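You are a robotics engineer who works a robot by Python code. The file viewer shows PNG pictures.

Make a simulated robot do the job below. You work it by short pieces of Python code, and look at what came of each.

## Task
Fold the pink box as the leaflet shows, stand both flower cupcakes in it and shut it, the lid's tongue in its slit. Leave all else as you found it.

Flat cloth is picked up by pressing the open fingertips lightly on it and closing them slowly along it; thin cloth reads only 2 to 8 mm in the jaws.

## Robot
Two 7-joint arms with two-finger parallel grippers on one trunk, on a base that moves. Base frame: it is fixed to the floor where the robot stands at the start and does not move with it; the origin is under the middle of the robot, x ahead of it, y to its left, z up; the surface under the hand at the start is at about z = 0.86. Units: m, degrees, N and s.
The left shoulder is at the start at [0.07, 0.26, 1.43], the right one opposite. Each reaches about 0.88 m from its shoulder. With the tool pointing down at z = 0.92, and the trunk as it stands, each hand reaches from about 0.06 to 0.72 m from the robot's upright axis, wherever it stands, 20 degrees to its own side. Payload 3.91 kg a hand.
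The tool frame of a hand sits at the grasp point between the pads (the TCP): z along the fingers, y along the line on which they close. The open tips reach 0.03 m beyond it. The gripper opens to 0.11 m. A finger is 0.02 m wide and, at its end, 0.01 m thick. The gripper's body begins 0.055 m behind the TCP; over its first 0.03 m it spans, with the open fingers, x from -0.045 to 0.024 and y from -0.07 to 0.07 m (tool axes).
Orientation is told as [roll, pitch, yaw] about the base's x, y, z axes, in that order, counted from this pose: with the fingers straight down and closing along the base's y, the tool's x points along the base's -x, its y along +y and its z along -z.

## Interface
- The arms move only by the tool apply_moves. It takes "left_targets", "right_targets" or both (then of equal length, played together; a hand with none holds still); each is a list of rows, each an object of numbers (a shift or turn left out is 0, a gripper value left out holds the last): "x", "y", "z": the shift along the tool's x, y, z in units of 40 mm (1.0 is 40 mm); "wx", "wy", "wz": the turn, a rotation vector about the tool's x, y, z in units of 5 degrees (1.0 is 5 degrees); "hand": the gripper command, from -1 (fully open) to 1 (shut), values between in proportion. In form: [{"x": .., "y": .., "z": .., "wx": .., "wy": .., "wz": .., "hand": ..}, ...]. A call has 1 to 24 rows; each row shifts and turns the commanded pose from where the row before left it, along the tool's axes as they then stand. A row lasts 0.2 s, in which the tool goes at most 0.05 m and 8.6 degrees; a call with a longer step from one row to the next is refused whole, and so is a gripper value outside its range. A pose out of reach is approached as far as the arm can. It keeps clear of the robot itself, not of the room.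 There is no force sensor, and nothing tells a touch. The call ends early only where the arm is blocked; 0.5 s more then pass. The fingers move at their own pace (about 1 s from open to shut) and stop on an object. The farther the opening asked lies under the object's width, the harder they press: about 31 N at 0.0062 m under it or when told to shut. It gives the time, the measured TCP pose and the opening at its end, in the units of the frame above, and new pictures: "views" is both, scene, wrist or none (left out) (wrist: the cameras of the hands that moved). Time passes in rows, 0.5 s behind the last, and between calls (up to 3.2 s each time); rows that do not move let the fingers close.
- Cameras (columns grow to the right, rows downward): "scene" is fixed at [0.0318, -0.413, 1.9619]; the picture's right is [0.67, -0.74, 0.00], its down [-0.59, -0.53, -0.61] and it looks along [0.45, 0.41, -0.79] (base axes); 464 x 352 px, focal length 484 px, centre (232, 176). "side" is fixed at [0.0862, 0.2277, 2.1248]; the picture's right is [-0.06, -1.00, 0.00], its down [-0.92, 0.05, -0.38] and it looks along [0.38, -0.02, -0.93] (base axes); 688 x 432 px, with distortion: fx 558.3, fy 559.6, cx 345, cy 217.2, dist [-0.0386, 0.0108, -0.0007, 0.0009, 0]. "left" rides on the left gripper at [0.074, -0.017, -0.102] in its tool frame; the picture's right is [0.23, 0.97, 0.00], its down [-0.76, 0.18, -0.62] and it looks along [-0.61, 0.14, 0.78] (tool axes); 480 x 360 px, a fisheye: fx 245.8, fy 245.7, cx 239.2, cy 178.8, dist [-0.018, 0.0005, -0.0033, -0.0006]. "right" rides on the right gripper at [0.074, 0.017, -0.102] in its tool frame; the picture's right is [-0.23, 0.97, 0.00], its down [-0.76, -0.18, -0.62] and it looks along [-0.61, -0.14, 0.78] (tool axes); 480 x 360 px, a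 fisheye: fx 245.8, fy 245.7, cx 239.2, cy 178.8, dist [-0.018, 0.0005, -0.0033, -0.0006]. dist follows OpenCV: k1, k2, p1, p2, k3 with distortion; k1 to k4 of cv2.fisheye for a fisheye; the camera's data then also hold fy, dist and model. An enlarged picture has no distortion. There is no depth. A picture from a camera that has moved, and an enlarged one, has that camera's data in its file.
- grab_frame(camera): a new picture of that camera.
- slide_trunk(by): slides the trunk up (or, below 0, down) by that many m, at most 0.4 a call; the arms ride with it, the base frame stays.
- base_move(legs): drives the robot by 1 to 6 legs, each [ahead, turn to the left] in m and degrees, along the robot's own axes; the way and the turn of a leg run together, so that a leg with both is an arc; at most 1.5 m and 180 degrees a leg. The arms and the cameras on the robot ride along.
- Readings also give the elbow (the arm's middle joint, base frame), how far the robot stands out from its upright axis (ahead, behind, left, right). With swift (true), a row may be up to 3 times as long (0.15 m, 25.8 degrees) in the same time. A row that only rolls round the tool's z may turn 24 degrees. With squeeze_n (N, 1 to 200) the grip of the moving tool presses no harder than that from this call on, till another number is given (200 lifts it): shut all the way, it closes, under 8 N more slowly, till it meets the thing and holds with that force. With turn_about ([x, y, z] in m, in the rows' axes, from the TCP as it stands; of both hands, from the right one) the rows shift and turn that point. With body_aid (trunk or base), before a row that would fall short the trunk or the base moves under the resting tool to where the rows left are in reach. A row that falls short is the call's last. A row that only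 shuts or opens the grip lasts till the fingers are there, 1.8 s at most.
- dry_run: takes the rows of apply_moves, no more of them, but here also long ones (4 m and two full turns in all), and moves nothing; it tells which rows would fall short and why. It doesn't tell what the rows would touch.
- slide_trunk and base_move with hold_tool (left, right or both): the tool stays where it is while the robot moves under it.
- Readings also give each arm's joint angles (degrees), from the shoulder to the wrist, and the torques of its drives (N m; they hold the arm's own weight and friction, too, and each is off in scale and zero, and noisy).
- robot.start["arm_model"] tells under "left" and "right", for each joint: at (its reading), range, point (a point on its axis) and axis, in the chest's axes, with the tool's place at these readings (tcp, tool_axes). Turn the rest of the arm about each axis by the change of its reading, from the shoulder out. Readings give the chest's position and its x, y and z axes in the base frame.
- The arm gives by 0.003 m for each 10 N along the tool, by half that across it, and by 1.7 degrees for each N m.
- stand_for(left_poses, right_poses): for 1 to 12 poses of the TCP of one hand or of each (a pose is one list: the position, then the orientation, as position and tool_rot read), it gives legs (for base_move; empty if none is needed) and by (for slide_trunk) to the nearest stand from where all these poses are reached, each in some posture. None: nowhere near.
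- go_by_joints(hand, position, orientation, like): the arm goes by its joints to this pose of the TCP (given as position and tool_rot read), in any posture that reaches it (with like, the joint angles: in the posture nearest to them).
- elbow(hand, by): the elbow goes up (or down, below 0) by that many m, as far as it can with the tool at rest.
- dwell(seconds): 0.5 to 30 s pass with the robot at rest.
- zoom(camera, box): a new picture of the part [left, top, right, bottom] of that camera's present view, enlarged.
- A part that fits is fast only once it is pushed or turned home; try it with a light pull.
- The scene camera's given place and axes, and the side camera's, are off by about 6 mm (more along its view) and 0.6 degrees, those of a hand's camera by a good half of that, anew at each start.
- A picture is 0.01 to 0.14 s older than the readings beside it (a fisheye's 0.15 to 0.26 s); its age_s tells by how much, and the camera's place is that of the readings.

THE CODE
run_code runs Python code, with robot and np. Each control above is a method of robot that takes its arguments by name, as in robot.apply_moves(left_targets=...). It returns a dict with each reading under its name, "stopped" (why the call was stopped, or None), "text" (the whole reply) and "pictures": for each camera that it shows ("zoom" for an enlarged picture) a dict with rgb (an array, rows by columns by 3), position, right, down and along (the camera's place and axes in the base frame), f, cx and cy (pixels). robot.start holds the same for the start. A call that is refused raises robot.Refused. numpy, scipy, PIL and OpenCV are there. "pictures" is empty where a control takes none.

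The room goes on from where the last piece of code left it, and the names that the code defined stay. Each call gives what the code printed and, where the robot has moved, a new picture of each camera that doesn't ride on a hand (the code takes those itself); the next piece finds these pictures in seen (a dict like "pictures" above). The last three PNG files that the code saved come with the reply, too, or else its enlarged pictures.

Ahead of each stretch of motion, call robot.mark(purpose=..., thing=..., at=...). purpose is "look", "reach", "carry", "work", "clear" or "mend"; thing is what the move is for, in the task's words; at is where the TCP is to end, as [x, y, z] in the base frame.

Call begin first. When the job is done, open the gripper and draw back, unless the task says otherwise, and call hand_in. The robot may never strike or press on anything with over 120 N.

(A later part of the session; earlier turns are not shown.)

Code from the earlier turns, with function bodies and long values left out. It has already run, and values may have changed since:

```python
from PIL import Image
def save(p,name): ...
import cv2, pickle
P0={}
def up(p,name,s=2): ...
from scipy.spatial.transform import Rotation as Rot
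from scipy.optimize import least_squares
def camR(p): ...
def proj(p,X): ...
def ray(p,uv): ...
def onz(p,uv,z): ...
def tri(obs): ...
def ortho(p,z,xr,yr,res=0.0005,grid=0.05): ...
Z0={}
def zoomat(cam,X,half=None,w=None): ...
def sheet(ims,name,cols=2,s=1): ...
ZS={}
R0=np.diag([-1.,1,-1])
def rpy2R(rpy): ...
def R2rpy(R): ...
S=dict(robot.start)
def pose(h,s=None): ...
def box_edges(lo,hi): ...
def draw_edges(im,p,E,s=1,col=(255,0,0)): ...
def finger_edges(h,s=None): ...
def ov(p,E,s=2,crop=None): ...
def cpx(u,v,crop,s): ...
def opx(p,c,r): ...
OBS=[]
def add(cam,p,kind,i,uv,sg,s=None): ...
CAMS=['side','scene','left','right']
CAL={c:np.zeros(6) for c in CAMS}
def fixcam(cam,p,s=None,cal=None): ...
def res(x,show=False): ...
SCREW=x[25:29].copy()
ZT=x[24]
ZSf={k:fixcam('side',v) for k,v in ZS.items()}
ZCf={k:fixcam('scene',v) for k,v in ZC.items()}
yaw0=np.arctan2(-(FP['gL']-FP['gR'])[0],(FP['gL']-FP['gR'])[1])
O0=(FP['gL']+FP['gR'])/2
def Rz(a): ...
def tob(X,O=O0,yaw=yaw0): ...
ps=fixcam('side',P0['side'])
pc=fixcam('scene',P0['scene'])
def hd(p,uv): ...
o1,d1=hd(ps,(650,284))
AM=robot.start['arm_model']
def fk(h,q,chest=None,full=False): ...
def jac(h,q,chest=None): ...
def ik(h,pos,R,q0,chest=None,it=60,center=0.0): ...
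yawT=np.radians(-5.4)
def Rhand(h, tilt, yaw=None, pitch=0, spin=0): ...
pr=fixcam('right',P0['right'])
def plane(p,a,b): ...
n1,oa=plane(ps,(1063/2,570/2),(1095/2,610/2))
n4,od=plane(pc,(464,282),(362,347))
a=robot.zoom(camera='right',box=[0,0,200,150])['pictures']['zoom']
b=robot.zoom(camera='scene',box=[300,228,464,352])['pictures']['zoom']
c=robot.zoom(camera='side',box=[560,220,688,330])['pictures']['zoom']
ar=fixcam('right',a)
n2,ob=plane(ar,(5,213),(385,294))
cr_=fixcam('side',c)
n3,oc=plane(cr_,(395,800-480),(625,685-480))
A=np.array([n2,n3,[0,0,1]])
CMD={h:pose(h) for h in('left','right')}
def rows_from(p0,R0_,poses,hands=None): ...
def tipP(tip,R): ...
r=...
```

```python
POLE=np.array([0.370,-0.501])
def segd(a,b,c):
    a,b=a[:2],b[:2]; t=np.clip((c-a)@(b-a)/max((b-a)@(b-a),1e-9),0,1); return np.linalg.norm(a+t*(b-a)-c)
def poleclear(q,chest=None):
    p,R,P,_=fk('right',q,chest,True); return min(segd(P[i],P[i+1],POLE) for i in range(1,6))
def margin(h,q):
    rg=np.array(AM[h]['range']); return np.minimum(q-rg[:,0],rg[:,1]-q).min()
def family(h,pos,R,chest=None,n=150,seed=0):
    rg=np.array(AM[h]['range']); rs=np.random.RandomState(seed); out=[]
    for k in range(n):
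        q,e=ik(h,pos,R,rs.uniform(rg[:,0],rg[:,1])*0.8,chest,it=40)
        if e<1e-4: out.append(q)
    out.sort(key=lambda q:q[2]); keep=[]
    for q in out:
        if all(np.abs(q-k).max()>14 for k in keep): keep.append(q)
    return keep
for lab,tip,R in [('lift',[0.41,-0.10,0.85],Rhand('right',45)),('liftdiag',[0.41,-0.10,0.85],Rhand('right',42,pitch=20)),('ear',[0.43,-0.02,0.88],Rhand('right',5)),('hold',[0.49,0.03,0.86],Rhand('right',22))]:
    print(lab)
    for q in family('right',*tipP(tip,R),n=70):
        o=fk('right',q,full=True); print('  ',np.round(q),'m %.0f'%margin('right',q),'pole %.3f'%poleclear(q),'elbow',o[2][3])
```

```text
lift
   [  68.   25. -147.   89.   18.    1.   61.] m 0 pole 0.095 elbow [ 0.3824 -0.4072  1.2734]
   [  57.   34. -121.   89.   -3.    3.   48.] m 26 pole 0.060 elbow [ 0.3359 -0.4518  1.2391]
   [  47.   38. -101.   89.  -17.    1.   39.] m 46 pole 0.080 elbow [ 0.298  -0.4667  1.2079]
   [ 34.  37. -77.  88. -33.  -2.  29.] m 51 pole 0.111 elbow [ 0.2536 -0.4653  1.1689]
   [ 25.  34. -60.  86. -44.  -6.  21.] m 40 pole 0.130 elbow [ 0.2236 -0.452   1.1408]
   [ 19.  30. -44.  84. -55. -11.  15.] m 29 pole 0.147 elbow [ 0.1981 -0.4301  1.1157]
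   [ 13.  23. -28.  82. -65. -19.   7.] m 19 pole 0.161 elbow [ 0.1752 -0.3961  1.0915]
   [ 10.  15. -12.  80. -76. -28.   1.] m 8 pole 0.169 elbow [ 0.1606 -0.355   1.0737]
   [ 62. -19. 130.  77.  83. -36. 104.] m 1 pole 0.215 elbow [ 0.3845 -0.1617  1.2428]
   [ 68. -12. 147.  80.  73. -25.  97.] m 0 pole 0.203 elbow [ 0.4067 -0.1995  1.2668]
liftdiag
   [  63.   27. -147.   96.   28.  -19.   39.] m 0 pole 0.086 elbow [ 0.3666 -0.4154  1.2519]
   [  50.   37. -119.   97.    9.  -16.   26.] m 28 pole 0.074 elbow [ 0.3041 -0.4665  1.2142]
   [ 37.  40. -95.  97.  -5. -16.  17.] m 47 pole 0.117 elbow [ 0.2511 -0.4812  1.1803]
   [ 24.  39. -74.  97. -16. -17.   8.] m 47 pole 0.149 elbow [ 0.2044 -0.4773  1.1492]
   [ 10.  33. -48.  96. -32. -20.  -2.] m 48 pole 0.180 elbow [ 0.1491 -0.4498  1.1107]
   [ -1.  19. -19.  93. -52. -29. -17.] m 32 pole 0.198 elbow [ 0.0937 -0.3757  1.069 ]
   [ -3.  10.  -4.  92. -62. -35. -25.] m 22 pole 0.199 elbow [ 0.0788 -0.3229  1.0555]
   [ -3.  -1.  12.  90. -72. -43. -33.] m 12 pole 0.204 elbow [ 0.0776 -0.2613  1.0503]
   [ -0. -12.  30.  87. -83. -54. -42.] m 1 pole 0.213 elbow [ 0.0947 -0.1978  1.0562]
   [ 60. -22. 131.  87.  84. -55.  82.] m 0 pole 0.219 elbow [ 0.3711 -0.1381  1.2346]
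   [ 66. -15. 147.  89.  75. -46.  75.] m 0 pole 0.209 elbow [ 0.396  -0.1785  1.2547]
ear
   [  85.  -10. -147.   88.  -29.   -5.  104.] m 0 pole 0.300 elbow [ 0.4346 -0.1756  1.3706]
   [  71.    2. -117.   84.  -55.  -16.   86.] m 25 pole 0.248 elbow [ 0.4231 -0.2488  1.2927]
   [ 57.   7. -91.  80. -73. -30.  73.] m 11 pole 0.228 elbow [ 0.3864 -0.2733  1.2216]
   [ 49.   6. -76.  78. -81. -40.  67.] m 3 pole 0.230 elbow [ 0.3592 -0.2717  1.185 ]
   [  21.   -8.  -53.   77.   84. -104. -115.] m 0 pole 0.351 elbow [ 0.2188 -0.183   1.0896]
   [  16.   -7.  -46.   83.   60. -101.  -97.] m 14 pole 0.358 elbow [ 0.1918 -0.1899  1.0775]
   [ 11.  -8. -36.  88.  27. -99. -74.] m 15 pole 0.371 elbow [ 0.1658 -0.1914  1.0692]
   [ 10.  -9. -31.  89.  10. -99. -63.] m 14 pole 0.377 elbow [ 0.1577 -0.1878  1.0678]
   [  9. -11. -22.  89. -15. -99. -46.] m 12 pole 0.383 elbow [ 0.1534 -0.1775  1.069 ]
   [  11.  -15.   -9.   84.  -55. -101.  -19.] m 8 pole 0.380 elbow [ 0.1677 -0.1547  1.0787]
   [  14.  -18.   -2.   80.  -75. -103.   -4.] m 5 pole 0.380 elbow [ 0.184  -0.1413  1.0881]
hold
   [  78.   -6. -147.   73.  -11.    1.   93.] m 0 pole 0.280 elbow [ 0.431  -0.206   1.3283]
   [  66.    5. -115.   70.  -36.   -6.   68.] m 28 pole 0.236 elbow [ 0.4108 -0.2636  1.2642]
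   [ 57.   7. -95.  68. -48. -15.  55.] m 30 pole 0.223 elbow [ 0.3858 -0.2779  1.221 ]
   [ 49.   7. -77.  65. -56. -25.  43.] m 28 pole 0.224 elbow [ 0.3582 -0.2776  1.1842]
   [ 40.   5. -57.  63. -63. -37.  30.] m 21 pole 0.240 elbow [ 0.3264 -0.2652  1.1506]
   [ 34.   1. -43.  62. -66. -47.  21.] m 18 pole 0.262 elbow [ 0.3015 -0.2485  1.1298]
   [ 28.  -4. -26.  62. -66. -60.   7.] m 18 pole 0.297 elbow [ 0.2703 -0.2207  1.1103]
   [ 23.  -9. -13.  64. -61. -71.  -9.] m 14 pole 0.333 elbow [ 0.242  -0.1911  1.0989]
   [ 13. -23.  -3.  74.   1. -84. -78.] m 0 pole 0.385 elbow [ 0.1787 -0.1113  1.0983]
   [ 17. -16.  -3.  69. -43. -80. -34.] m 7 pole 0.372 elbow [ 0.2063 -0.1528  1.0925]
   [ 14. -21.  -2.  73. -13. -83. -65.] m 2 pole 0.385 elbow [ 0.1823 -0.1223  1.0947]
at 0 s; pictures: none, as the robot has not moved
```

```python
def hand_boxes(h,w):
    B=[]
    for sg in(1,-1):
        for lo,hi in [((-.01,0,0.008),(.01,0.01,0.03)),((-.01,0,-0.04),(.01,0.0155,0.008)),((-.012,0,-0.058),(.012,0.018,-0.04))]:
            a=np.array(lo,float); b=np.array(hi,float); a[1]=sg*(a[1]+w/2); b[1]=sg*(b[1]+w/2); B.append((np.minimum(a,b),np.maximum(a,b)))
    B.append((np.array([-.024,-.056,-.07]),np.array([.024,.056,-.055])))
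    B.append((np.array([-.027,-.056,-.11]),np.array([.027,.056,-.07])))
    B.append((np.array([-.045,-.015,-.11]),np.array([-.027,.015,-.075])))
    B.append((np.array([-.04,-.04,-.20]),np.array([.04,.04,-.11])))
    cy=-0.017 if h=='left' else 0.017
    B.append((np.array([.06,cy-.018,-.128]),np.array([.098,cy+.018,-.09])))
    return B
def hand_edges(h,t=None,R=None,w=None,n=None):
    if t is None: t,R=pose(h); w=S[h+'_gripper_width']
    return [(t+R@a,t+R@b) for lo,hi in hand_boxes(h,w)[:n] for a,b in box_edges(lo,hi)]
E=hand_edges('left')+hand_edges('right')
sheet([ov(ZSf['lh'],E,2,[100,0,600,360]),ov(ZCf['lh'],E,3,[70,0,400,352])],'a.png',cols=1)
for z,uvs in dict(fl=[(0,392),(170,400),(335,408),(0,414),(170,422)],near=[(0,143),(100,148),(0,165),(100,170),(560,160),(680,166),(560,183),(680,188)]).items():
    for uv in uvs: print(z,uv,onz(ZSf[z],uv,0.858))
Image.fromarray(np.vstack([ortho(ZSf['near'],0.858,(0.39,0.47),(-0.16,0.16),0.00025,0.01),ortho(fixcam('scene',Z0['scene']),0.858,(0.39,0.47),(-0.16,0.16),0.00025,0.01)])).save('b.png')
```

```text
fl (0, 392) [0.4504 0.2233 0.858 ]
fl (170, 400) [0.4431 0.1569 0.858 ]
fl (335, 408) [0.4359 0.0926 0.858 ]
fl (0, 414) [0.4415 0.2238 0.858 ]
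fl (170, 422) [0.4342 0.1576 0.858 ]
near (0, 143) [0.4419 0.1331 0.858 ]
near (100, 148) [0.4375 0.094  0.858 ]
near (0, 165) [0.433  0.1339 0.858 ]
near (100, 170) [0.4286 0.0948 0.858 ]
near (560, 160) [ 0.4215 -0.0859  0.858 ]
near (680, 166) [ 0.4161 -0.1325  0.858 ]
near (560, 183) [ 0.4122 -0.0846  0.858 ]
near (680, 188) [ 0.4073 -0.1311  0.858 ]
at 0 s; pictures: b.png
```

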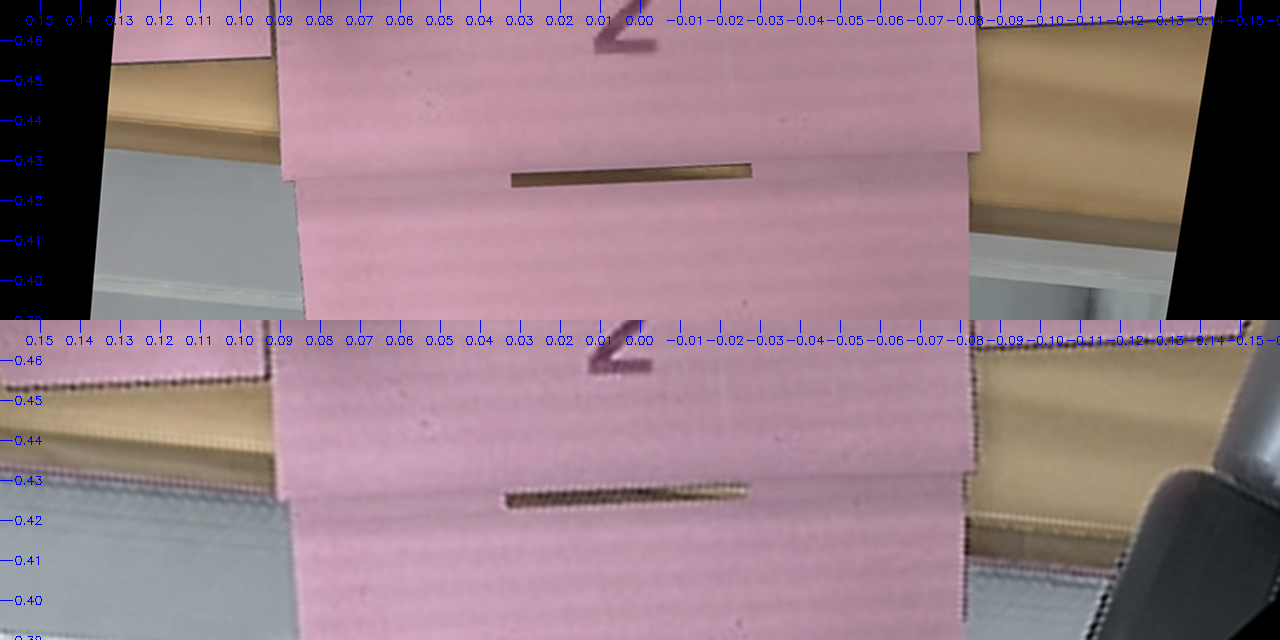

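View /workdir/runs/start0/a.png

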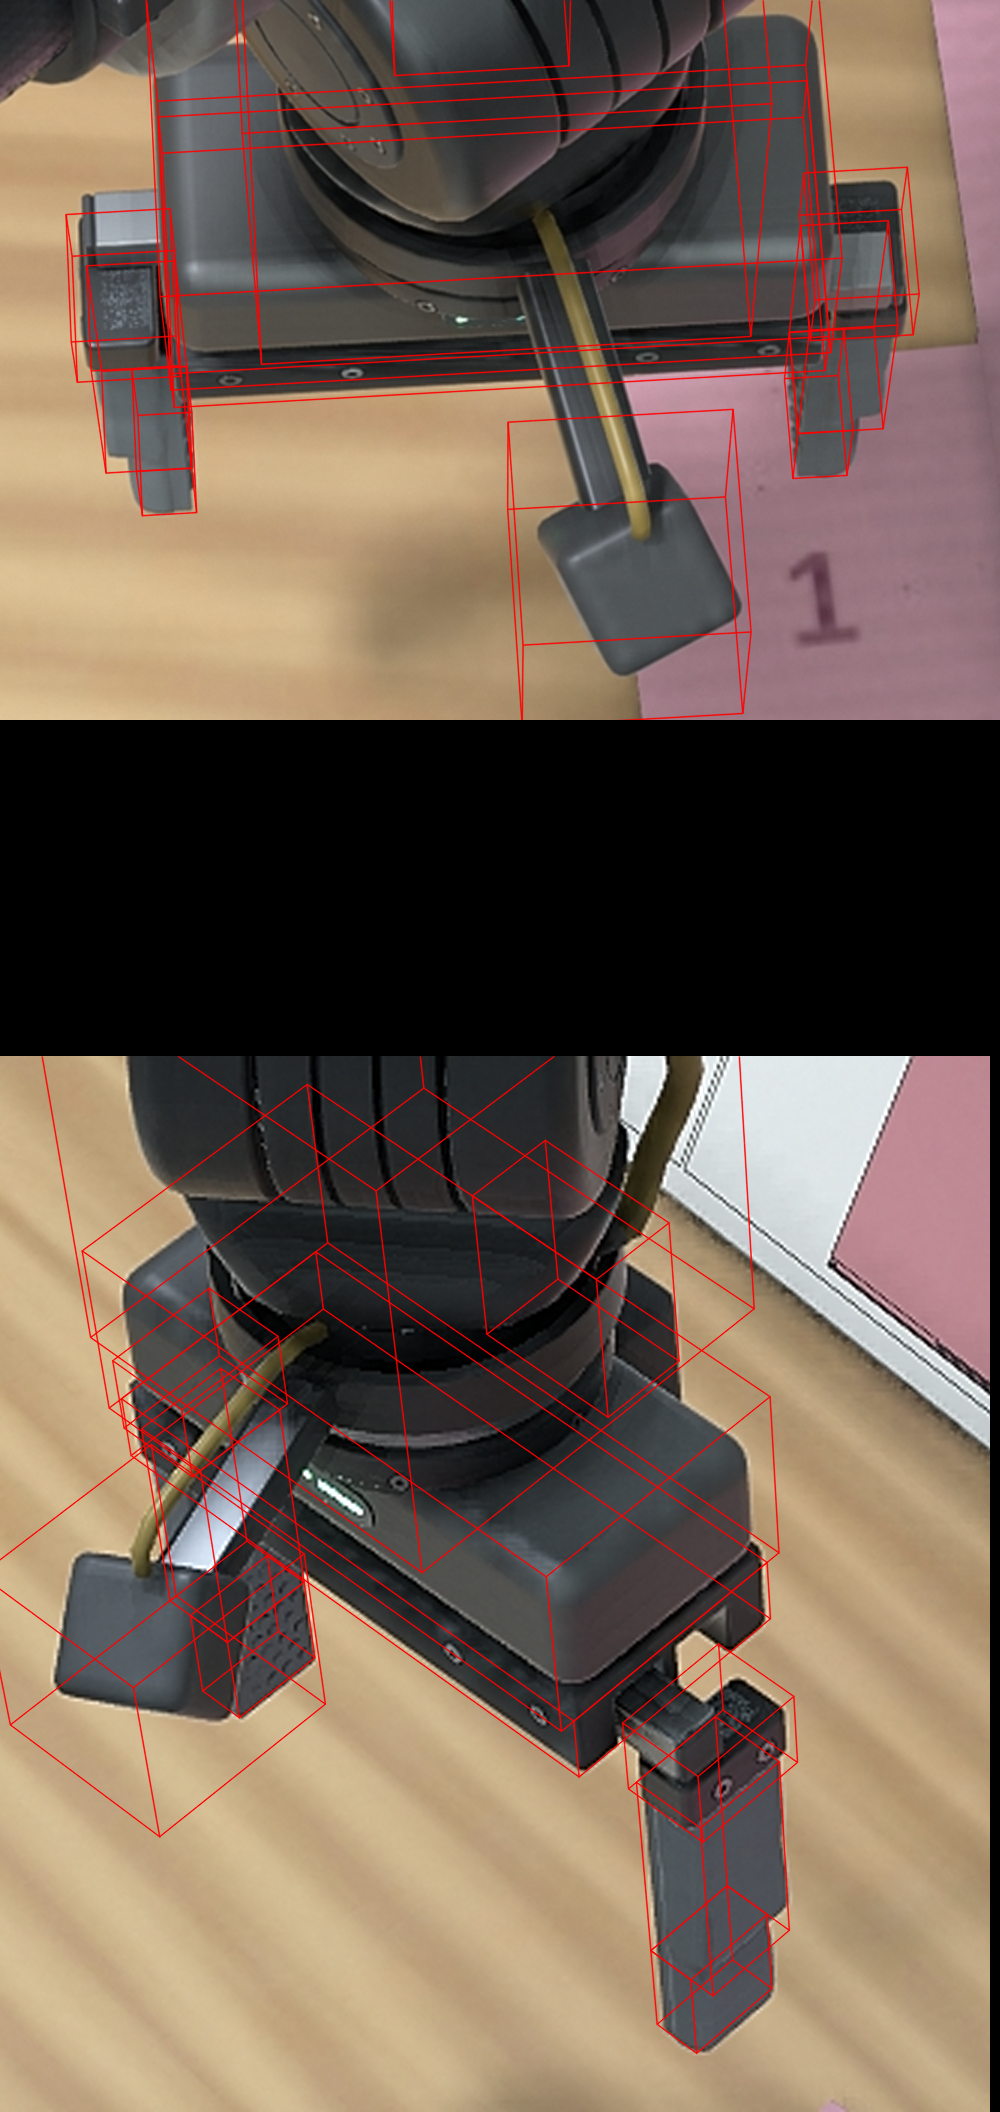

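```python
from scipy.interpolate import PchipInterpolator
from scipy.spatial.transform import Slerp
from matplotlib.path import Path as MPath
```

```text
Traceback (most recent call last):
  File "code16", line 4, in <module>
    from matplotlib.path import Path as MPath
ModuleNotFoundError: No module named 'matplotlib'
at 0 s; pictures: none, as the robot has not moved
```

```python
HW=86.9
def mir(P): return [(u,-v) for u,v in P]
sideP=[(0.3,HW),(105,HW),(105,164.4),(0.3,164.4)]; earP=[(0,88.7),(0,162.2),(-35.4,162.2),(-49,154.2),(-49,88.7)]
PAN=dict(base=(None,None,None,[(-1.8,-HW),(107,-HW),(107,HW),(-1.8,HW)]),
 sL=('base',(0,HW),(1,0),sideP), sR=('base',(0,-HW),(-1,0),mir(sideP)),
 eL=('sL',(0,0),(0,1),earP), eR=('sR',(0,0),(0,1),mir(earP)),
 front=('base',(-1.8,0),(0,1),[(-1.8,-HW),(-1.8,HW),(-80.3,HW),(-80.3,-HW)]),
 strip=('front',(-80.3,0),(0,1),[(-80.3,-84.2),(-80.3,84.2),(-85,84.2),(-85,-84.2)]),
 inner=('strip',(-85,0),(0,1),[(-85,-84.2),(-85,84.2),(-161.5,80.8),(-161.5,63.2),(-163.7,61.2),(-163.7,34.3),(-161.5,32.6),(-161.5,-32.6),(-163.7,-34.3),(-163.7,-61.2),(-161.5,-63.2),(-161.5,-80.8)]),
 back=('base',(107,0),(0,-1),[(107,-HW),(186.9,-HW),(186.9,HW),(107,HW)]),
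 lid=('back',(186.9,0),(0,-1),[(186.9,-87.1),(295,-87.1),(295,87.1),(186.9,87.1)]),
 tongue=('lid',(295,0),(0,-1),[(295,-28),(303,-28),(319,-18),(319,18),(303,28),(295,28)]))
BOX=dict(O=np.array([O0[0],O0[1],ZT]),yaw=yaw0,ang={})
def BW(b,box=None):
    box=box or BOX; return box['O']+box.get('R',Rz(box['yaw']))@(np.array(b,float)/1000)
def WB(X,box=None):
    box=box or BOX; return 1000*box.get('R',Rz(box['yaw'])).T@(np.array(X,float)-box['O'])
def panT(n,ang):
    par,pt,ax,_=PAN[n]
    if par is None: return np.eye(3),np.zeros(3)
    Rp,tp=panT(par,ang); R=Rot.from_rotvec(np.radians(ang.get(n,0))*np.array([ax[0],ax[1],0.])).as_matrix(); p=np.array([pt[0],pt[1],0.])
    return Rp@R,Rp@(p-R@p)+tp
def panW(n,uv,box=None,ang=None):
    box=box or BOX; R,t=panT(n,box['ang'] if ang is None else ang); uv=np.atleast_2d(np.array(uv,float))
    if uv.shape[1]==2: uv=np.c_[uv,np.zeros(len(uv))]
    return box['O']+((uv@R.T+t)/1000)@box.get('R',Rz(box['yaw'])).T
def box_wire(box=None,only=None):
    E=[]
    for n in (only or PAN):
        W=panW(n,PAN[n][3],box); E+=[(W[i],W[(i+1)%len(W)]) for i in range(len(W))]
    for n,P in [('base',[(1.2,32.2),(4.5,32.2),(4.5,63.7),(1.2,63.7)]),('base',mir([(1.2,32.2),(4.5,32.2),(4.5,63.7),(1.2,63.7)])),('strip',[(-81,-30),(-81,30),(-84.3,30),(-84.3,-30)])]:
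        if only is None or n in only: W=panW(n,P,box); E+=[(W[i],W[(i+1)%4]) for i in range(4)]
    return E
SAMP={}
for n in PAN:
    P=np.array(PAN[n][3],np.float32); g=[(u,v) for u in np.arange(P[:,0].min(),P[:,0].max(),3) for v in np.arange(P[:,1].min(),P[:,1].max(),3) if cv2.pointPolygonTest(P,(float(u),float(v)),False)>=0]
    for i in range(len(P)): g+=list(np.linspace(P[i],P[(i+1)%len(P)],60))
    SAMP[n]=np.array(g)
HN=['f+tip','f+mid','f+top','f-tip','f-mid','f-top','rail','body','plug','wrist','cam']
def hdist(h,t,R,w,X):
    L=(X-t)@R; out=[]
    for lo,hi in hand_boxes(h,w):
        d=np.maximum(lo-L,L-hi); out.append((np.linalg.norm(np.maximum(d,0),axis=1)+np.minimum(d.max(1),0)).min())
    return np.array(out)*1000
def hand_pts(h,t,R,w):
    return np.vstack([np.linspace(a,b,9) for a,b in hand_edges(h,t,R,w)])
def table_d(X):
    e=(0.428+0.0905*X[:,1]-X[:,0])*0.996; z=X[:,2]-(ZT-0.0015)
    return np.where((e>0)&(z>0),np.hypot(e,z),np.maximum(e,z))*1000
def report(h,P,w,ang=None,box=None,other=None,lim=12):
    t,R=P; s=[]
    for n in PAN:
        d=hdist(h,t,R,w,panW(n,SAMP[n],box,ang)); k=d.argmin()
        if d[k]<lim: s.append('%s:%s %.1f'%(n,HN[k],d[k]))
    X=hand_pts(h,t,R,w); d=table_d(X)
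    if d.min()<lim: s.append('table:%s %.1f'%(HN[d.argmin()//108],d.min()))
    if other: s.append('other %.0f'%hdist(h,t,R,w,hand_pts(*other)).min())
    return '; '.join(s)
def path(start,wps,vmax=0.03,wmax=8.0,ease=True,n=None):
    # start,wps: (pos,R,width) ; smooth path through the way points, one pose a row
    pts=[start]+list(wps); s=[0]
    for a,b in zip(pts[:-1],pts[1:]):
        s.append(s[-1]+max(np.linalg.norm(b[0]-a[0])/vmax,np.degrees(Rot.from_matrix(a[1].T@b[1]).magnitude())/wmax,abs(b[2]-a[2])/0.03,1e-3))
    s=np.array(s); N=n or int(np.ceil(s[-1]+(1.0 if ease else 0)))
    while True:
        wt=np.ones(N)
        if ease and N>=3: wt[0]=0.55; wt[-1]=0.45
        u=np.cumsum(wt)/wt.sum()*s[-1]; u[-1]=s[-1]
        pos=PchipInterpolator(s,np.array([p[0] for p in pts]))(u); Rs=Slerp(s,Rot.from_matrix([p[1] for p in pts]))(u).as_matrix(); ws=np.interp(u,s,[p[2] for p in pts])
        out=list(zip(pos,Rs,ws)); al=[start]+out
        if n or all(np.linalg.norm(b[0]-a[0])<0.049 and np.degrees(Rot.from_matrix(a[1].T@b[1]).magnitude())<8.5 for a,b in zip(al[:-1],al[1:])): return out
        N+=1
CMD={h:pose(h)+(0.11,) for h in('left','right')}
def torows(h,P,start=None):
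    c=start or CMD[h]; return rows_from(c[0],c[1],[(p[0],p[1]) for p in P],[float(np.clip(1-2*p[2]/0.11,-1,1)) for p in P])
LOG=[]
def status(r,hs=('left','right')):
    global S
    S=dict(r); S.pop('pictures',None); LOG.append((dict(CMD),S))
    if r['stopped']: print('STOPPED',r['stopped'],r['text'][:400])
    for h in hs:
        t,R=pose(h); c=CMD[h]
        print(h,'tip',t+0.03*R[:,2],'err mm',np.round((t-c[0])*1000,1),'deg',np.round(np.degrees(Rot.from_matrix(R@c[1].T).as_rotvec()),1),'w',S[h+'_gripper_width'],'q',S[h+'_joint angles'],'tq',S[h+'_joint torques'],('pole %.3f'%poleclear(S['right_joint angles'])) if h=='right' else '')
def dry(left=None,right=None):
    n=max(len(left or []),len(right or [])); out=[]
    kw={}
    for h,P in(('left',left),('right',right)):
        if P:
            P=list(P)+[P[-1]]*(n-len(P))
            if n>24: P=[P[i] for i in np.round(np.linspace(0,n-1,24)).astype(int)]
            kw[h+'_targets']=torows(h,P)
    return robot.dry_run(**kw)['text']
def go(left=None,right=None,**kw0):
    n=max(len(left or []),len(right or [])); PP={h:list(P)+[P[-1]]*(n-len(P)) for h,P in(('left',left),('right',right)) if P}
    k=int(np.ceil(n/24)); cuts=np.round(np.linspace(0,n,k+1)).astype(int)
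    for a,b in zip(cuts[:-1],cuts[1:]):
        r=robot.apply_moves(**{h+'_targets':torows(h,P[a:b]) for h,P in PP.items()},**kw0)
        for h,P in PP.items(): CMD[h]=P[b-1]
        if r['stopped'] or 'short' in r['text']: print(r['text'][:600]); status(r); return False
    status(r,list(PP)); return True
def TP(tip,R,w): return (np.array(tip,float)-0.03*R[:,2],R,w)
def snap(cam):
    p=robot.grab_frame(camera=cam)['pictures'][cam]; q=fixcam(cam,p); q['raw']=p; q['S']=S; q['cam']=cam; return q
def zsnap(cam,X,w=None):
    p=zoomat(cam,X,w=w); q=fixcam(cam,p); q['raw']=p; q['S']=S; q['cam']=cam; return q
def simq(h,P,q0=None,chest=None):
    q=np.array(S[h+'_joint angles'] if q0 is None else q0,float); Q=[]
    for p in P:
        q,e=ik(h,p[0],p[1],q,chest); Q.append(q)
        if e>1e-3: print('ik miss',e)
    return np.array(Q)
yawT=np.radians(-5.2)
BOXT=dict(O=np.array([0.442,0.045,ZT]),yaw=yawT,ang={})
Rh=Rhand('left',25,yaw0)
PL=path(CMD['left'],[TP(BW([50,50,55]),Rhand('left',22,yaw0,spin=12),0.05),TP(BW([55,30,4.2+8]),Rh,0.04)])
print(len(PL),dry(left=PL)); print(np.round(simq('left',PL)[::3]))
for p in PL[-4:]: print(report('left',p[:2],p[2]))
sheet([ov(ZSf['fl'],box_wire(),1),ov(ZSf['near'],box_wire(),1)],'a.png')
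```

```text
13 every row is in reach
[[  70.   24.  -86.   79.  -81.  -17.  140.]
 [  69.   23.  -87.   82.  -73.  -17.  119.]
 [  68.   21.  -90.   79.  -64.  -14.   94.]
 [  66.   17.  -94.   71.  -54.   -6.   68.]
 [  63.   11. -100.   57.  -44.    4.   46.]]



base:f+tip 8.0; table:f+tip 9.5
at 0 s; pictures: scene, side, a.png
```

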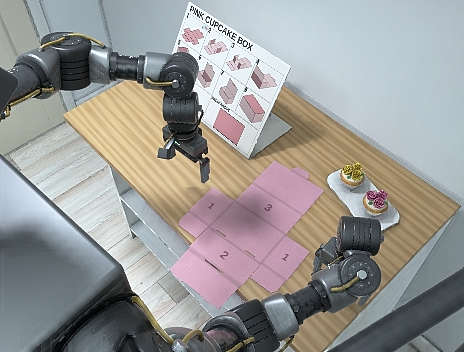

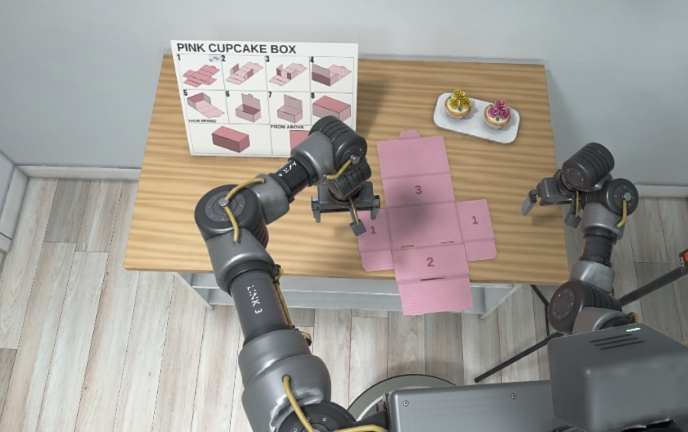

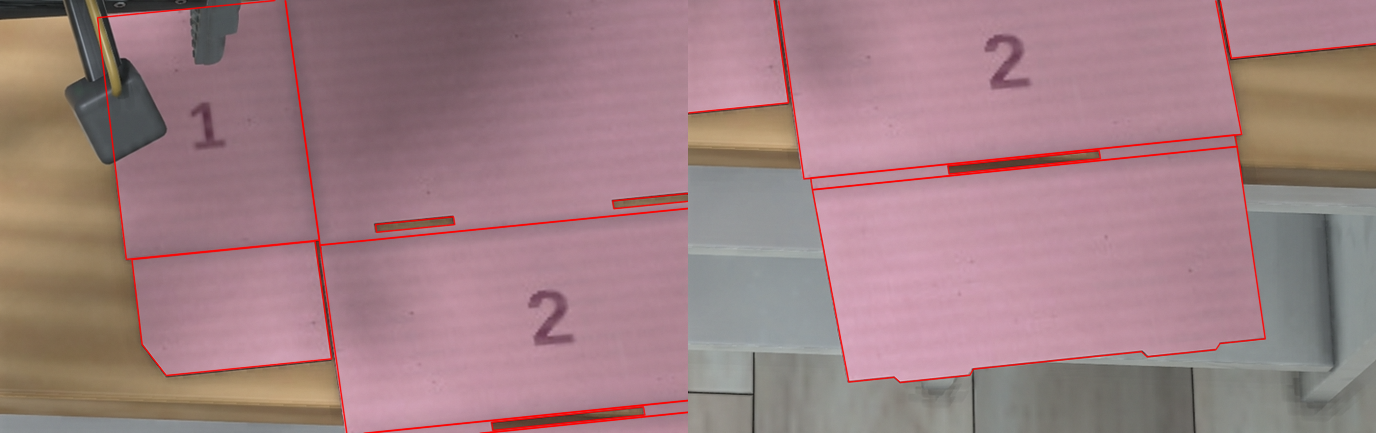

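```python
robot.mark(purpose='reach',thing='pink box (press its base)',at=[float(v) for v in PL[-1][0]])
go(left=PL)
pl1=snap('left'); zs=zsnap('side',BW([55,0,20])); zc=zsnap('scene',BW([55,20,20]),w=110)
E=box_wire()+hand_edges('left',n=6)
sheet([ov(pl1,E,2),ov(zc,E,2)],'a.png')
```

```text
left tip [0.5626 0.0361 0.8725] err mm [ 0.6 -2.   0.7] deg [-0.  -0.  -0.1] w 0.04 q [65.8, 10.4, -107.6, 58.2, -39.8, 6.6, 50.9] tq [21.57, -0.1, 6.21, 1.43, 0.55, 0.26, 0.0]
at 3 s; pictures: scene, side, a.png
```

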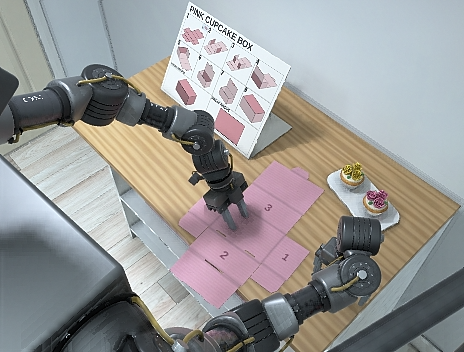

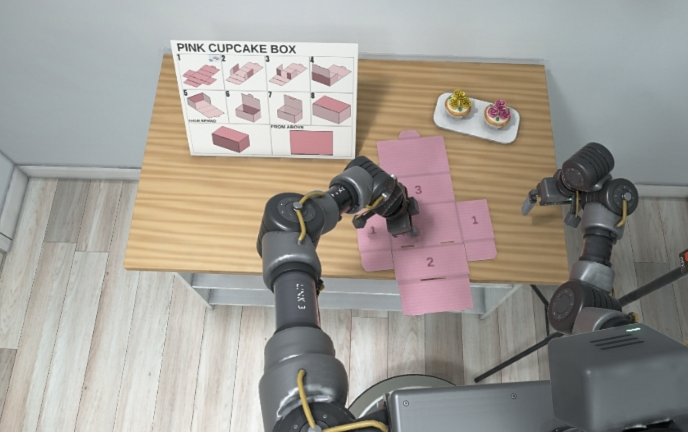

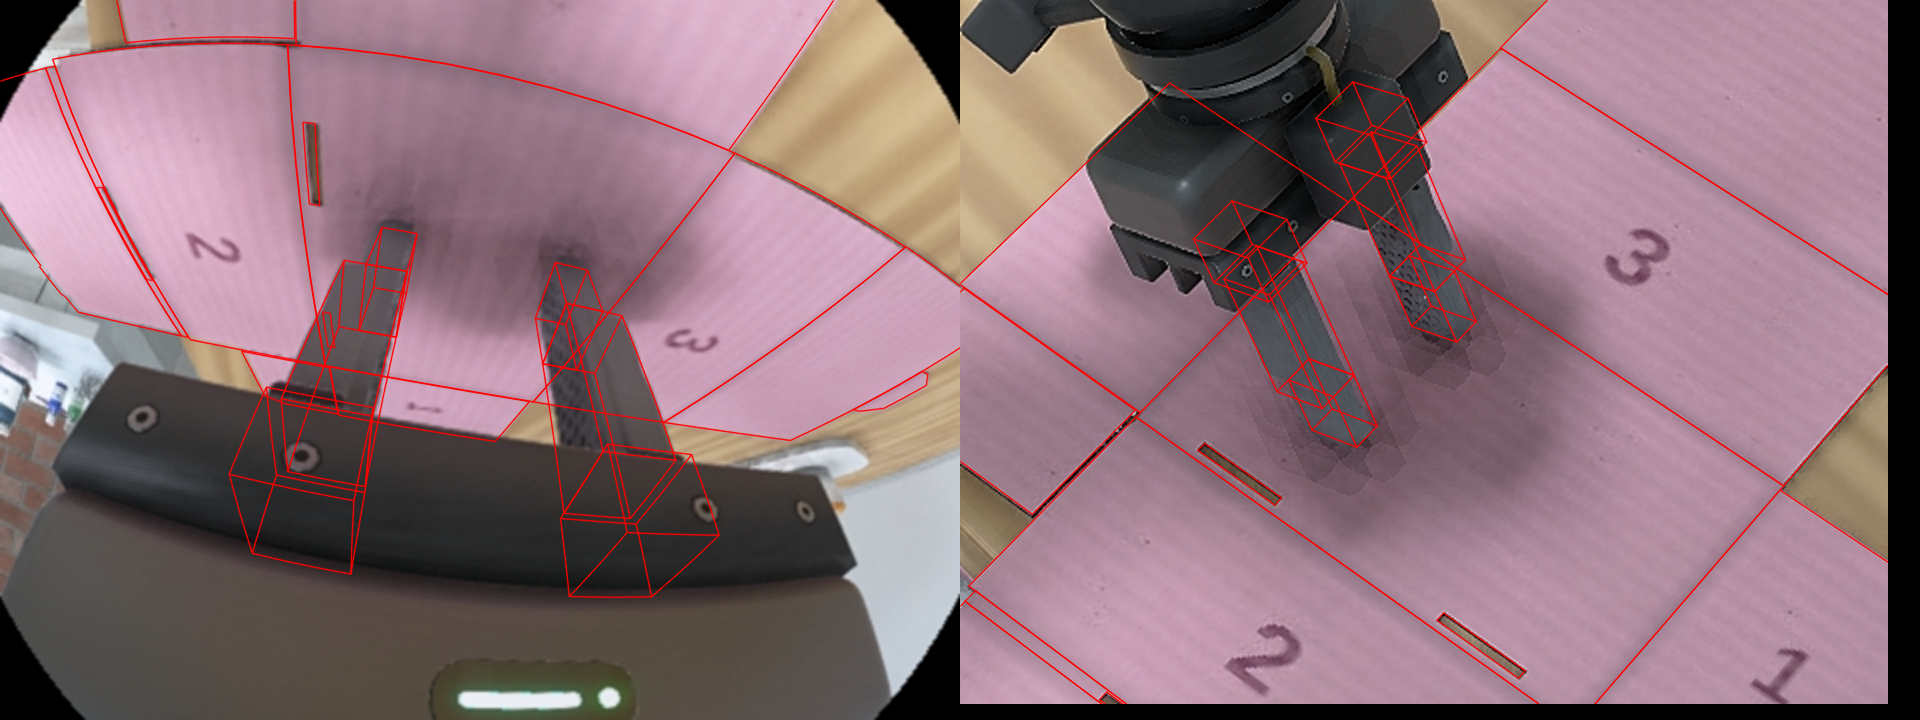

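```python
def zbox(cam,box):
    p=robot.zoom(camera=cam,box=[float(v) for v in box])['pictures']['zoom']; q=fixcam(cam,p); q['raw']=p; q['S']=S; q['cam']=cam; return q
z1=zbox('left',[130,50,330,200])
sheet([cv2.resize(z1['rgb'],None,fx=2,fy=2,interpolation=cv2.INTER_CUBIC),ov(z1,box_wire()+hand_edges('left',n=6),2)],'a.png')
print(pl1['raw']['position'],pose('left'),S['chest position'])
```

```text
[0.5399 0.1585 0.9604] (array([0.5621, 0.0488, 0.8997]), array([[-0.0364,  0.9992,  0.017 ],
       [ 0.9056,  0.0401, -0.4223],
       [-0.4226,  0.    , -0.9063]])) [-0.0006, -0.0003, 1.4293]
at 3 s; pictures: a.png
```

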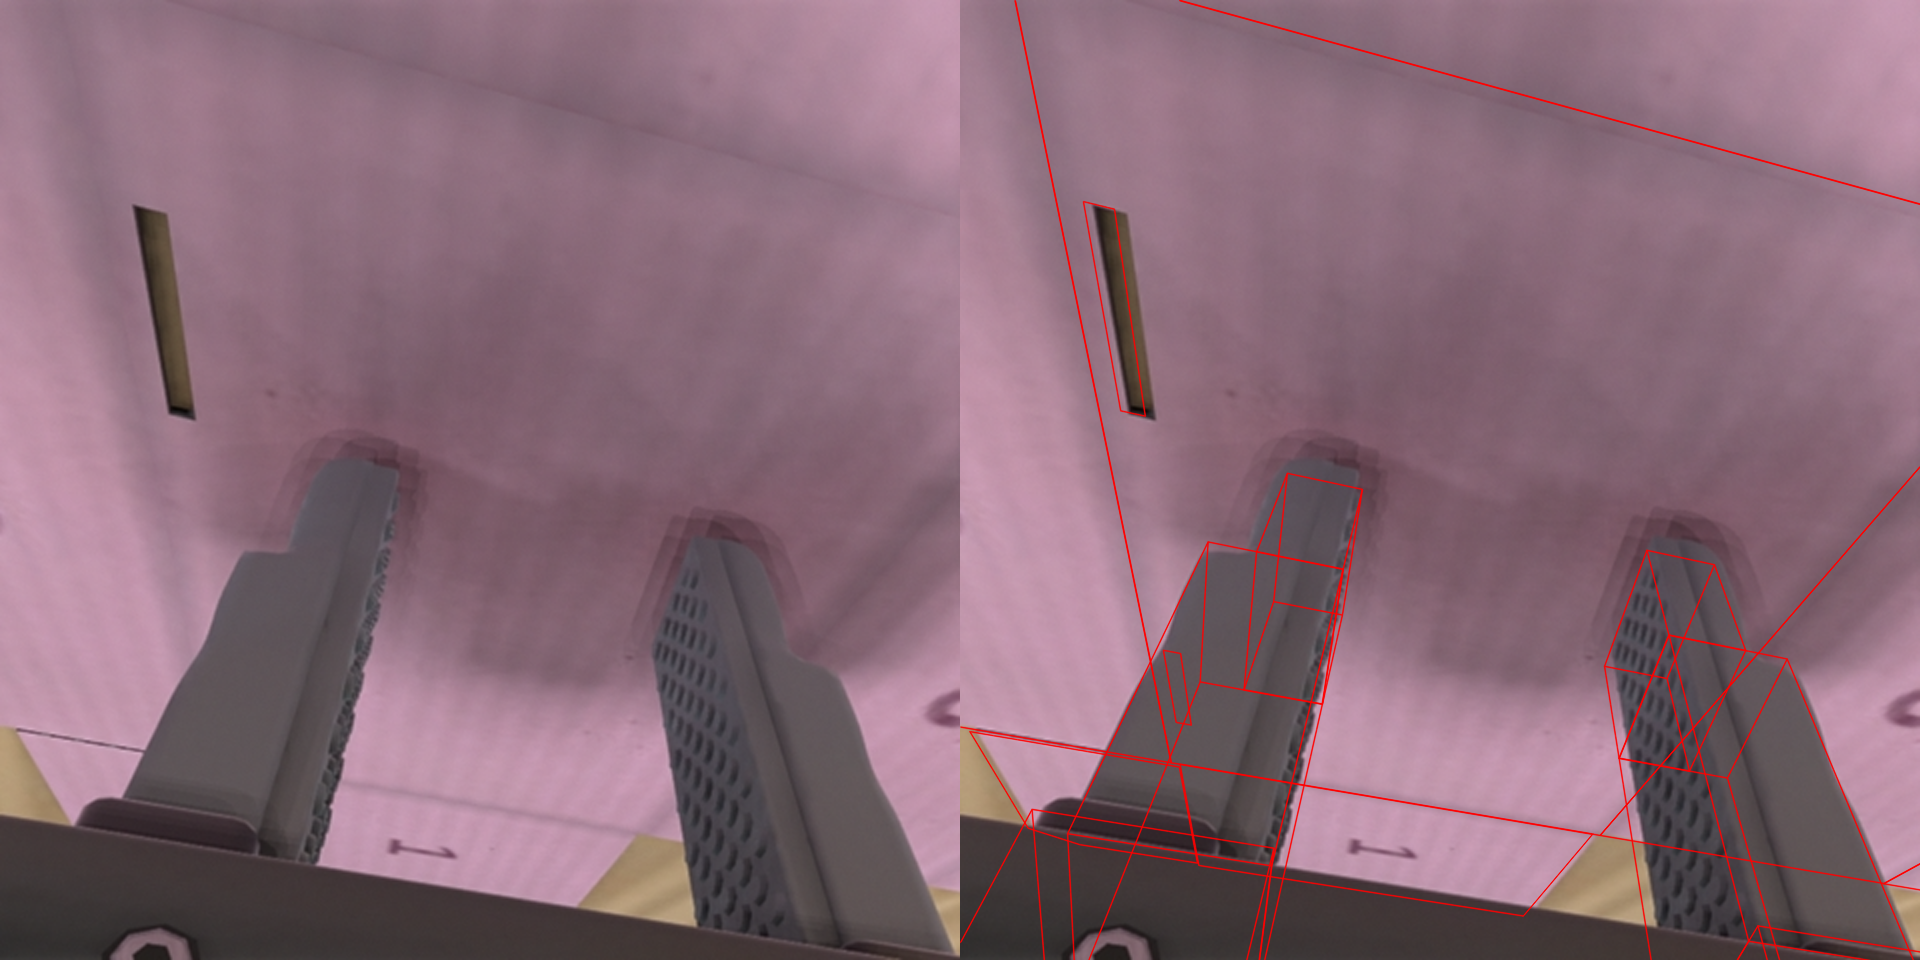

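```python
def zat(cam,X,w):
    p=snap(cam); uv=proj(p,np.array(X,float)); H,W=p['rgb'].shape[:2]; h=w*H/W
    l=np.clip(uv[0]-w/2,0,W-w); t=np.clip(uv[1]-h/2,0,H-h); return zbox(cam,[l,t,l+w,t+h])
def tl(h,v): t,R=pose(h); return t+R@np.array(v)
ZL=[zat('left',BW([0,70,0]),110),zat('left',BW([105,87,0]),110),zat('left',BW([105,-120,0]),110),zat('left',tl('left',[0.01,0,0.03]),130),zat('left',tl('left',[0.023,-0.035,-0.0625]),130),zat('left',tl('left',[0.023,0.035,-0.0625]),110)]
ZR=[zat('right',BW([0,-70,0]),110),zat('right',BW([105,-87,0]),110),zat('right',tl('right',[0,-0.055,0.03]),80),zat('right',tl('right',[0,0.055,0.03]),80),zat('right',tl('right',[0.023,-0.035,-0.0625]),110),zat('right',tl('right',[0.023,0.035,-0.0625]),130)]
print([z['rgb'].shape for z in ZL+ZR])
sheet([z['rgb'] for z in ZL],'a.png',cols=3); sheet([z['rgb'] for z in ZR],'b.png',cols=3)
```

```text
[(480, 480, 3), (480, 480, 3), (480, 480, 3), (480, 480, 3), (480, 480, 3), (480, 480, 3), (480, 480, 3), (480, 480, 3), (480, 480, 3), (480, 480, 3), (480, 480, 3), (480, 480, 3)]
at 3 s; pictures: a.png, b.png
```

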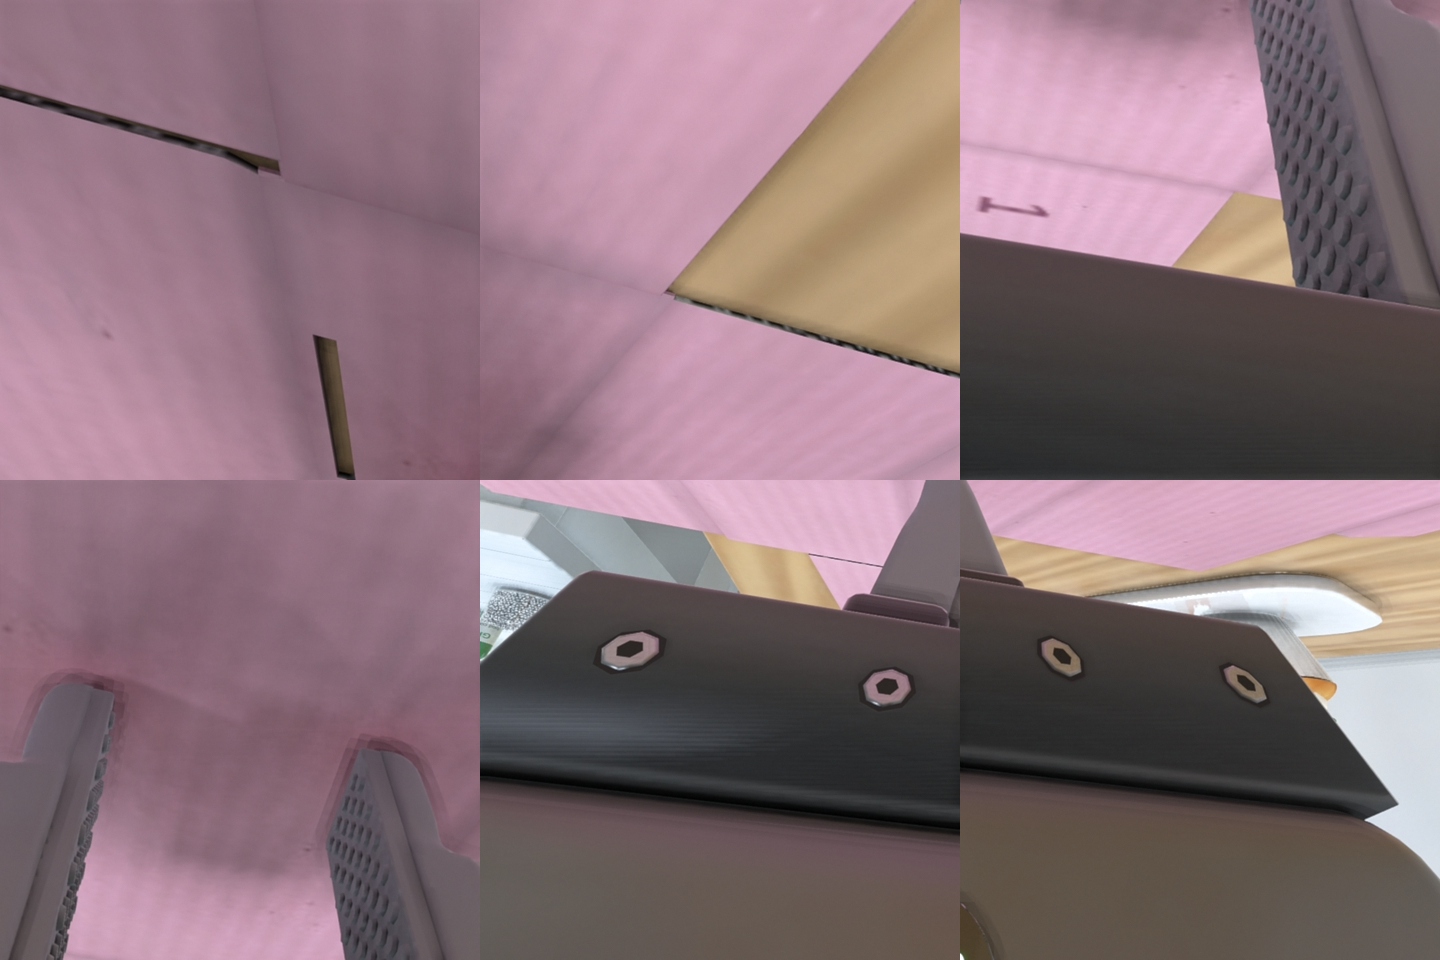

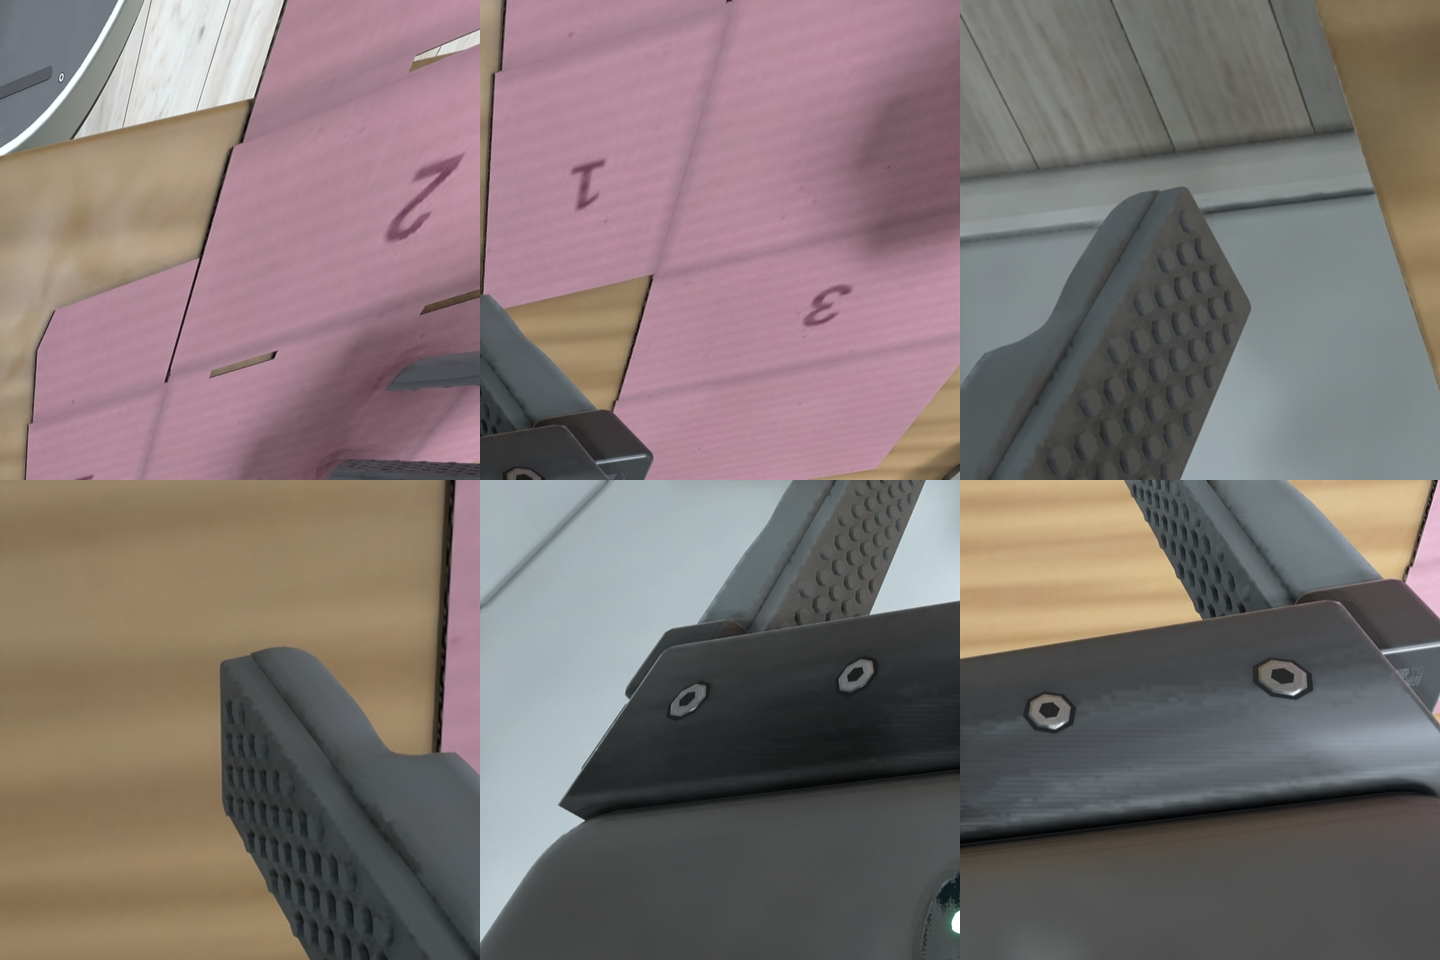

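```python
S1=dict(S); S0=dict(robot.start)
def addz(z,kind,i,uv,sg=1.5): OBS.append((z['cam'],z['raw'],z['S'],kind,i,np.array(uv,float),sg))
OBS[:]=[o for o in OBS if not(o[0] in('left','right') and o[3] in('tip','screw'))]
for n,uv in dict(gL=(280,169),s1=(336,339),s4=(313,334),s2=(355,479),s3=(338,476)).items(): addz(ZL[0],'flat',n,uv,2)
addz(ZL[1],'flat','Lfi',(185,293),3); addz(ZL[2],'flat','Rfi',(276,192),2)
for n,uv in dict(s1=(375,224),s2=(453,216),s3=(454,224),s4=(376,232)).items(): add('side',ZS['fl'],'flat',n,uv,1.2,S0)
add('side',ZS['mid'],'flat','Lfi',(114,237),1.2,S0)
addz(ZL[3],'tip',('left',.01,-1),(112,211),2); addz(ZL[3],'tip',('left',.01,1),(359,265),2); addz(ZL[3],'tip',('left',-.01,1),(328,367),3)
for z,k,uv in [(ZL[4],0,(149,170)),(ZL[4],1,(407,208)),(ZL[5],2,(102,177)),(ZL[5],3,(286,204))]: addz(z,'screw',('left',k),uv)
for z,k,uv in [(ZR[4],0,(208,219)),(ZR[4],1,(377,195)),(ZR[5],2,(89,231)),(ZR[5],3,(321,197))]: addz(z,'screw',('right',k),uv)
for n,uv in dict(gR=(167,381),eR=(198,258),Rno=(29,424),sR=(243,364)).items(): addz(ZR[0],'flat',n,uv)
for n,uv in dict(Rno=(15,72),Rfi=(174,275),lidL=(397,469)).items(): addz(ZR[1],'flat',n,uv)
addz(ZR[2],'tip',('right',.01,-1),(225,186),3); addz(ZR[2],'tip',('right',-.01,-1),(291,308),3); addz(ZR[3],'tip',('right',.01,1),(220,180),3); addz(ZR[3],'tip',('right',-.01,1),(223,327),3)
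names=sorted({o[4] for o in OBS if o[3]=='flat'}); NP=2*len(names)
x0=np.r_[np.concatenate([CAL[c] for c in CAMS]),ZT,SCREW,np.concatenate([np.mean([onz(o[1],o[5],0.86)[:2] for o in OBS if o[4]==n],0) for n in names]),np.zeros(3),np.zeros(18)]
def res(x,show=False):
    cal={c:x[6*i:6*i+6] for i,c in enumerate(CAMS)}; r=[]; tp=x[29+NP:32+NP]; pn=x[32+NP:].reshape(3,6)
    def noise(h,s): return pn[2] if h=='right' else pn[0 if s['clock']==0 else 1]
    for cam,p,s,kind,i,uv,sg in OBS:
        if kind=='flat':
            k=names.index(i); X=np.r_[x[29+2*k:31+2*k],x[24]]
            if cam in('left','right'):
                e=noise(cam,s); t,_=pose(cam,s); X=X-e[:3]-np.cross(e[3:],X-t)
        else:
            t,R=pose(i[0],s)
            X=t+R@(np.array([i[1]*(1+tp[0]/0.01),i[2]*(s[i[0]+'_gripper_width']/2+tp[1]),0.03+tp[2]]) if kind=='tip' else np.array([x[25],[-x[26],-x[27],x[27],x[26]][i[1]],x[28]]))
            if cam not in('left','right'): e=noise(i[0],s); X=X+e[:3]+np.cross(e[3:],X-t)
        e=(proj(fixcam(cam,p,s,cal),X)-uv); r+=list(e/sg)
        if show and np.abs(e/sg).max()>1.5: print(cam,kind,i,e)
    for i,c in enumerate(CAMS):
        f=1 if i<2 else 0.6
        r+=list(x[6*i:6*i+3]/(0.006*f))+list(x[6*i+3:6*i+6]/(np.radians(0.6)*f))
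    r+=list(tp/0.0005)+list((pn/np.array([.0005]*3+[.0015]*3)).ravel())
    return np.array(r)
sol=least_squares(res,x0,loss='soft_l1',x_scale=0.001); x=sol.x; res(x,True)
sd=np.sqrt(np.diag(np.linalg.inv(sol.jac.T@sol.jac)))
for i,c in enumerate(CAMS): CAL[c]=x[6*i:6*i+6].copy(); print(c,x[6*i:6*i+3]*1000,np.degrees(x[6*i+3:6*i+6]))
print('z',x[24],sd[24],'screw',x[25:29],'tip',x[29+NP:32+NP]*1000); print(x[32+NP:].reshape(3,6)*1000)
FP={n:x[29+2*k:31+2*k] for k,n in enumerate(names)}; ZT=x[24]; SCREW=x[25:29].copy()
yaw0=np.arctan2(*((FP['lidL']+FP['lidR']-FP['inL']-FP['inR'])[::-1])); O0=(FP['gL']+FP['gR']+FP['Lno']+FP['Rno'])/4; print(np.degrees(yaw0),O0)
for n in FP: print(n,np.round(tob(FP[n],O0,yaw0)*1000,1),end='; ')
```

```text
side tip ('left', 0.01, -1) [-0.3471  2.2798]
left flat Lno [ 0.8004 -1.1972]
right flat Rfi [1.164  0.1081]
right flat Rno [ 0.9352 -0.3022]
left tip ('left', 0.01, -1) [0.8903 4.975 ]
left tip ('left', 0.01, 1) [0.53   4.5234]
side [-3.8586 -0.5794  2.4315] [ 0.0973  0.0832 -0.0018]
scene [-0.0417  1.1154  0.3377] [ 0.2759 -0.2433 -0.465 ]
left [-7.9791  2.4393  5.0177] [ 0.1305 -0.0939  0.1074]
right [ 4.7911  3.522  -2.4475] [-0.2563  0.2984  0.0375]
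z 0.8615657610670536 0.0008217433783192183 screw [ 0.0233  0.046   0.0252 -0.0642] tip [-0.1142  0.8262 -0.1396]
[[ 0.0058 -0.2873 -0.0579  0.0757  0.2878 -0.7409]
 [-1.0217  0.4751  0.2047 -0.1776  0.0749 -0.0738]
 [ 1.28   -0.1011 -0.1573 -0.8887 -0.0467 -0.5682]]
2.4623165283289614 [0.5088 0.0054]
Lfi [105.5  86.6]; Lfo [104.3 163.9]; Lno [  0.  164.3]; Rfi [105.4 -86.7]; Rfo [ 104.9 -164.2]; Rno [   0.2 -164.2]; eL [-49.2  88.7]; eR [-49.1 -88.8]; gL [ 0.  87.3]; gR [ -0.2 -87.4]; inL [-161.5   80.8]; inR [-161.6  -80.7]; lidL [294.6  87.1]; lidR [294.8 -87. ]; s1 [ 4.3 63.8]; s2 [ 4.3 32.4]; s3 [ 1.  32.3]; s4 [ 0.8 63.8]; sL [ 2.8 48.2]; sR [  3. -48.]; slit [-82.9   0.1];
at 3 s; pictures: none, as the robot has not moved
```

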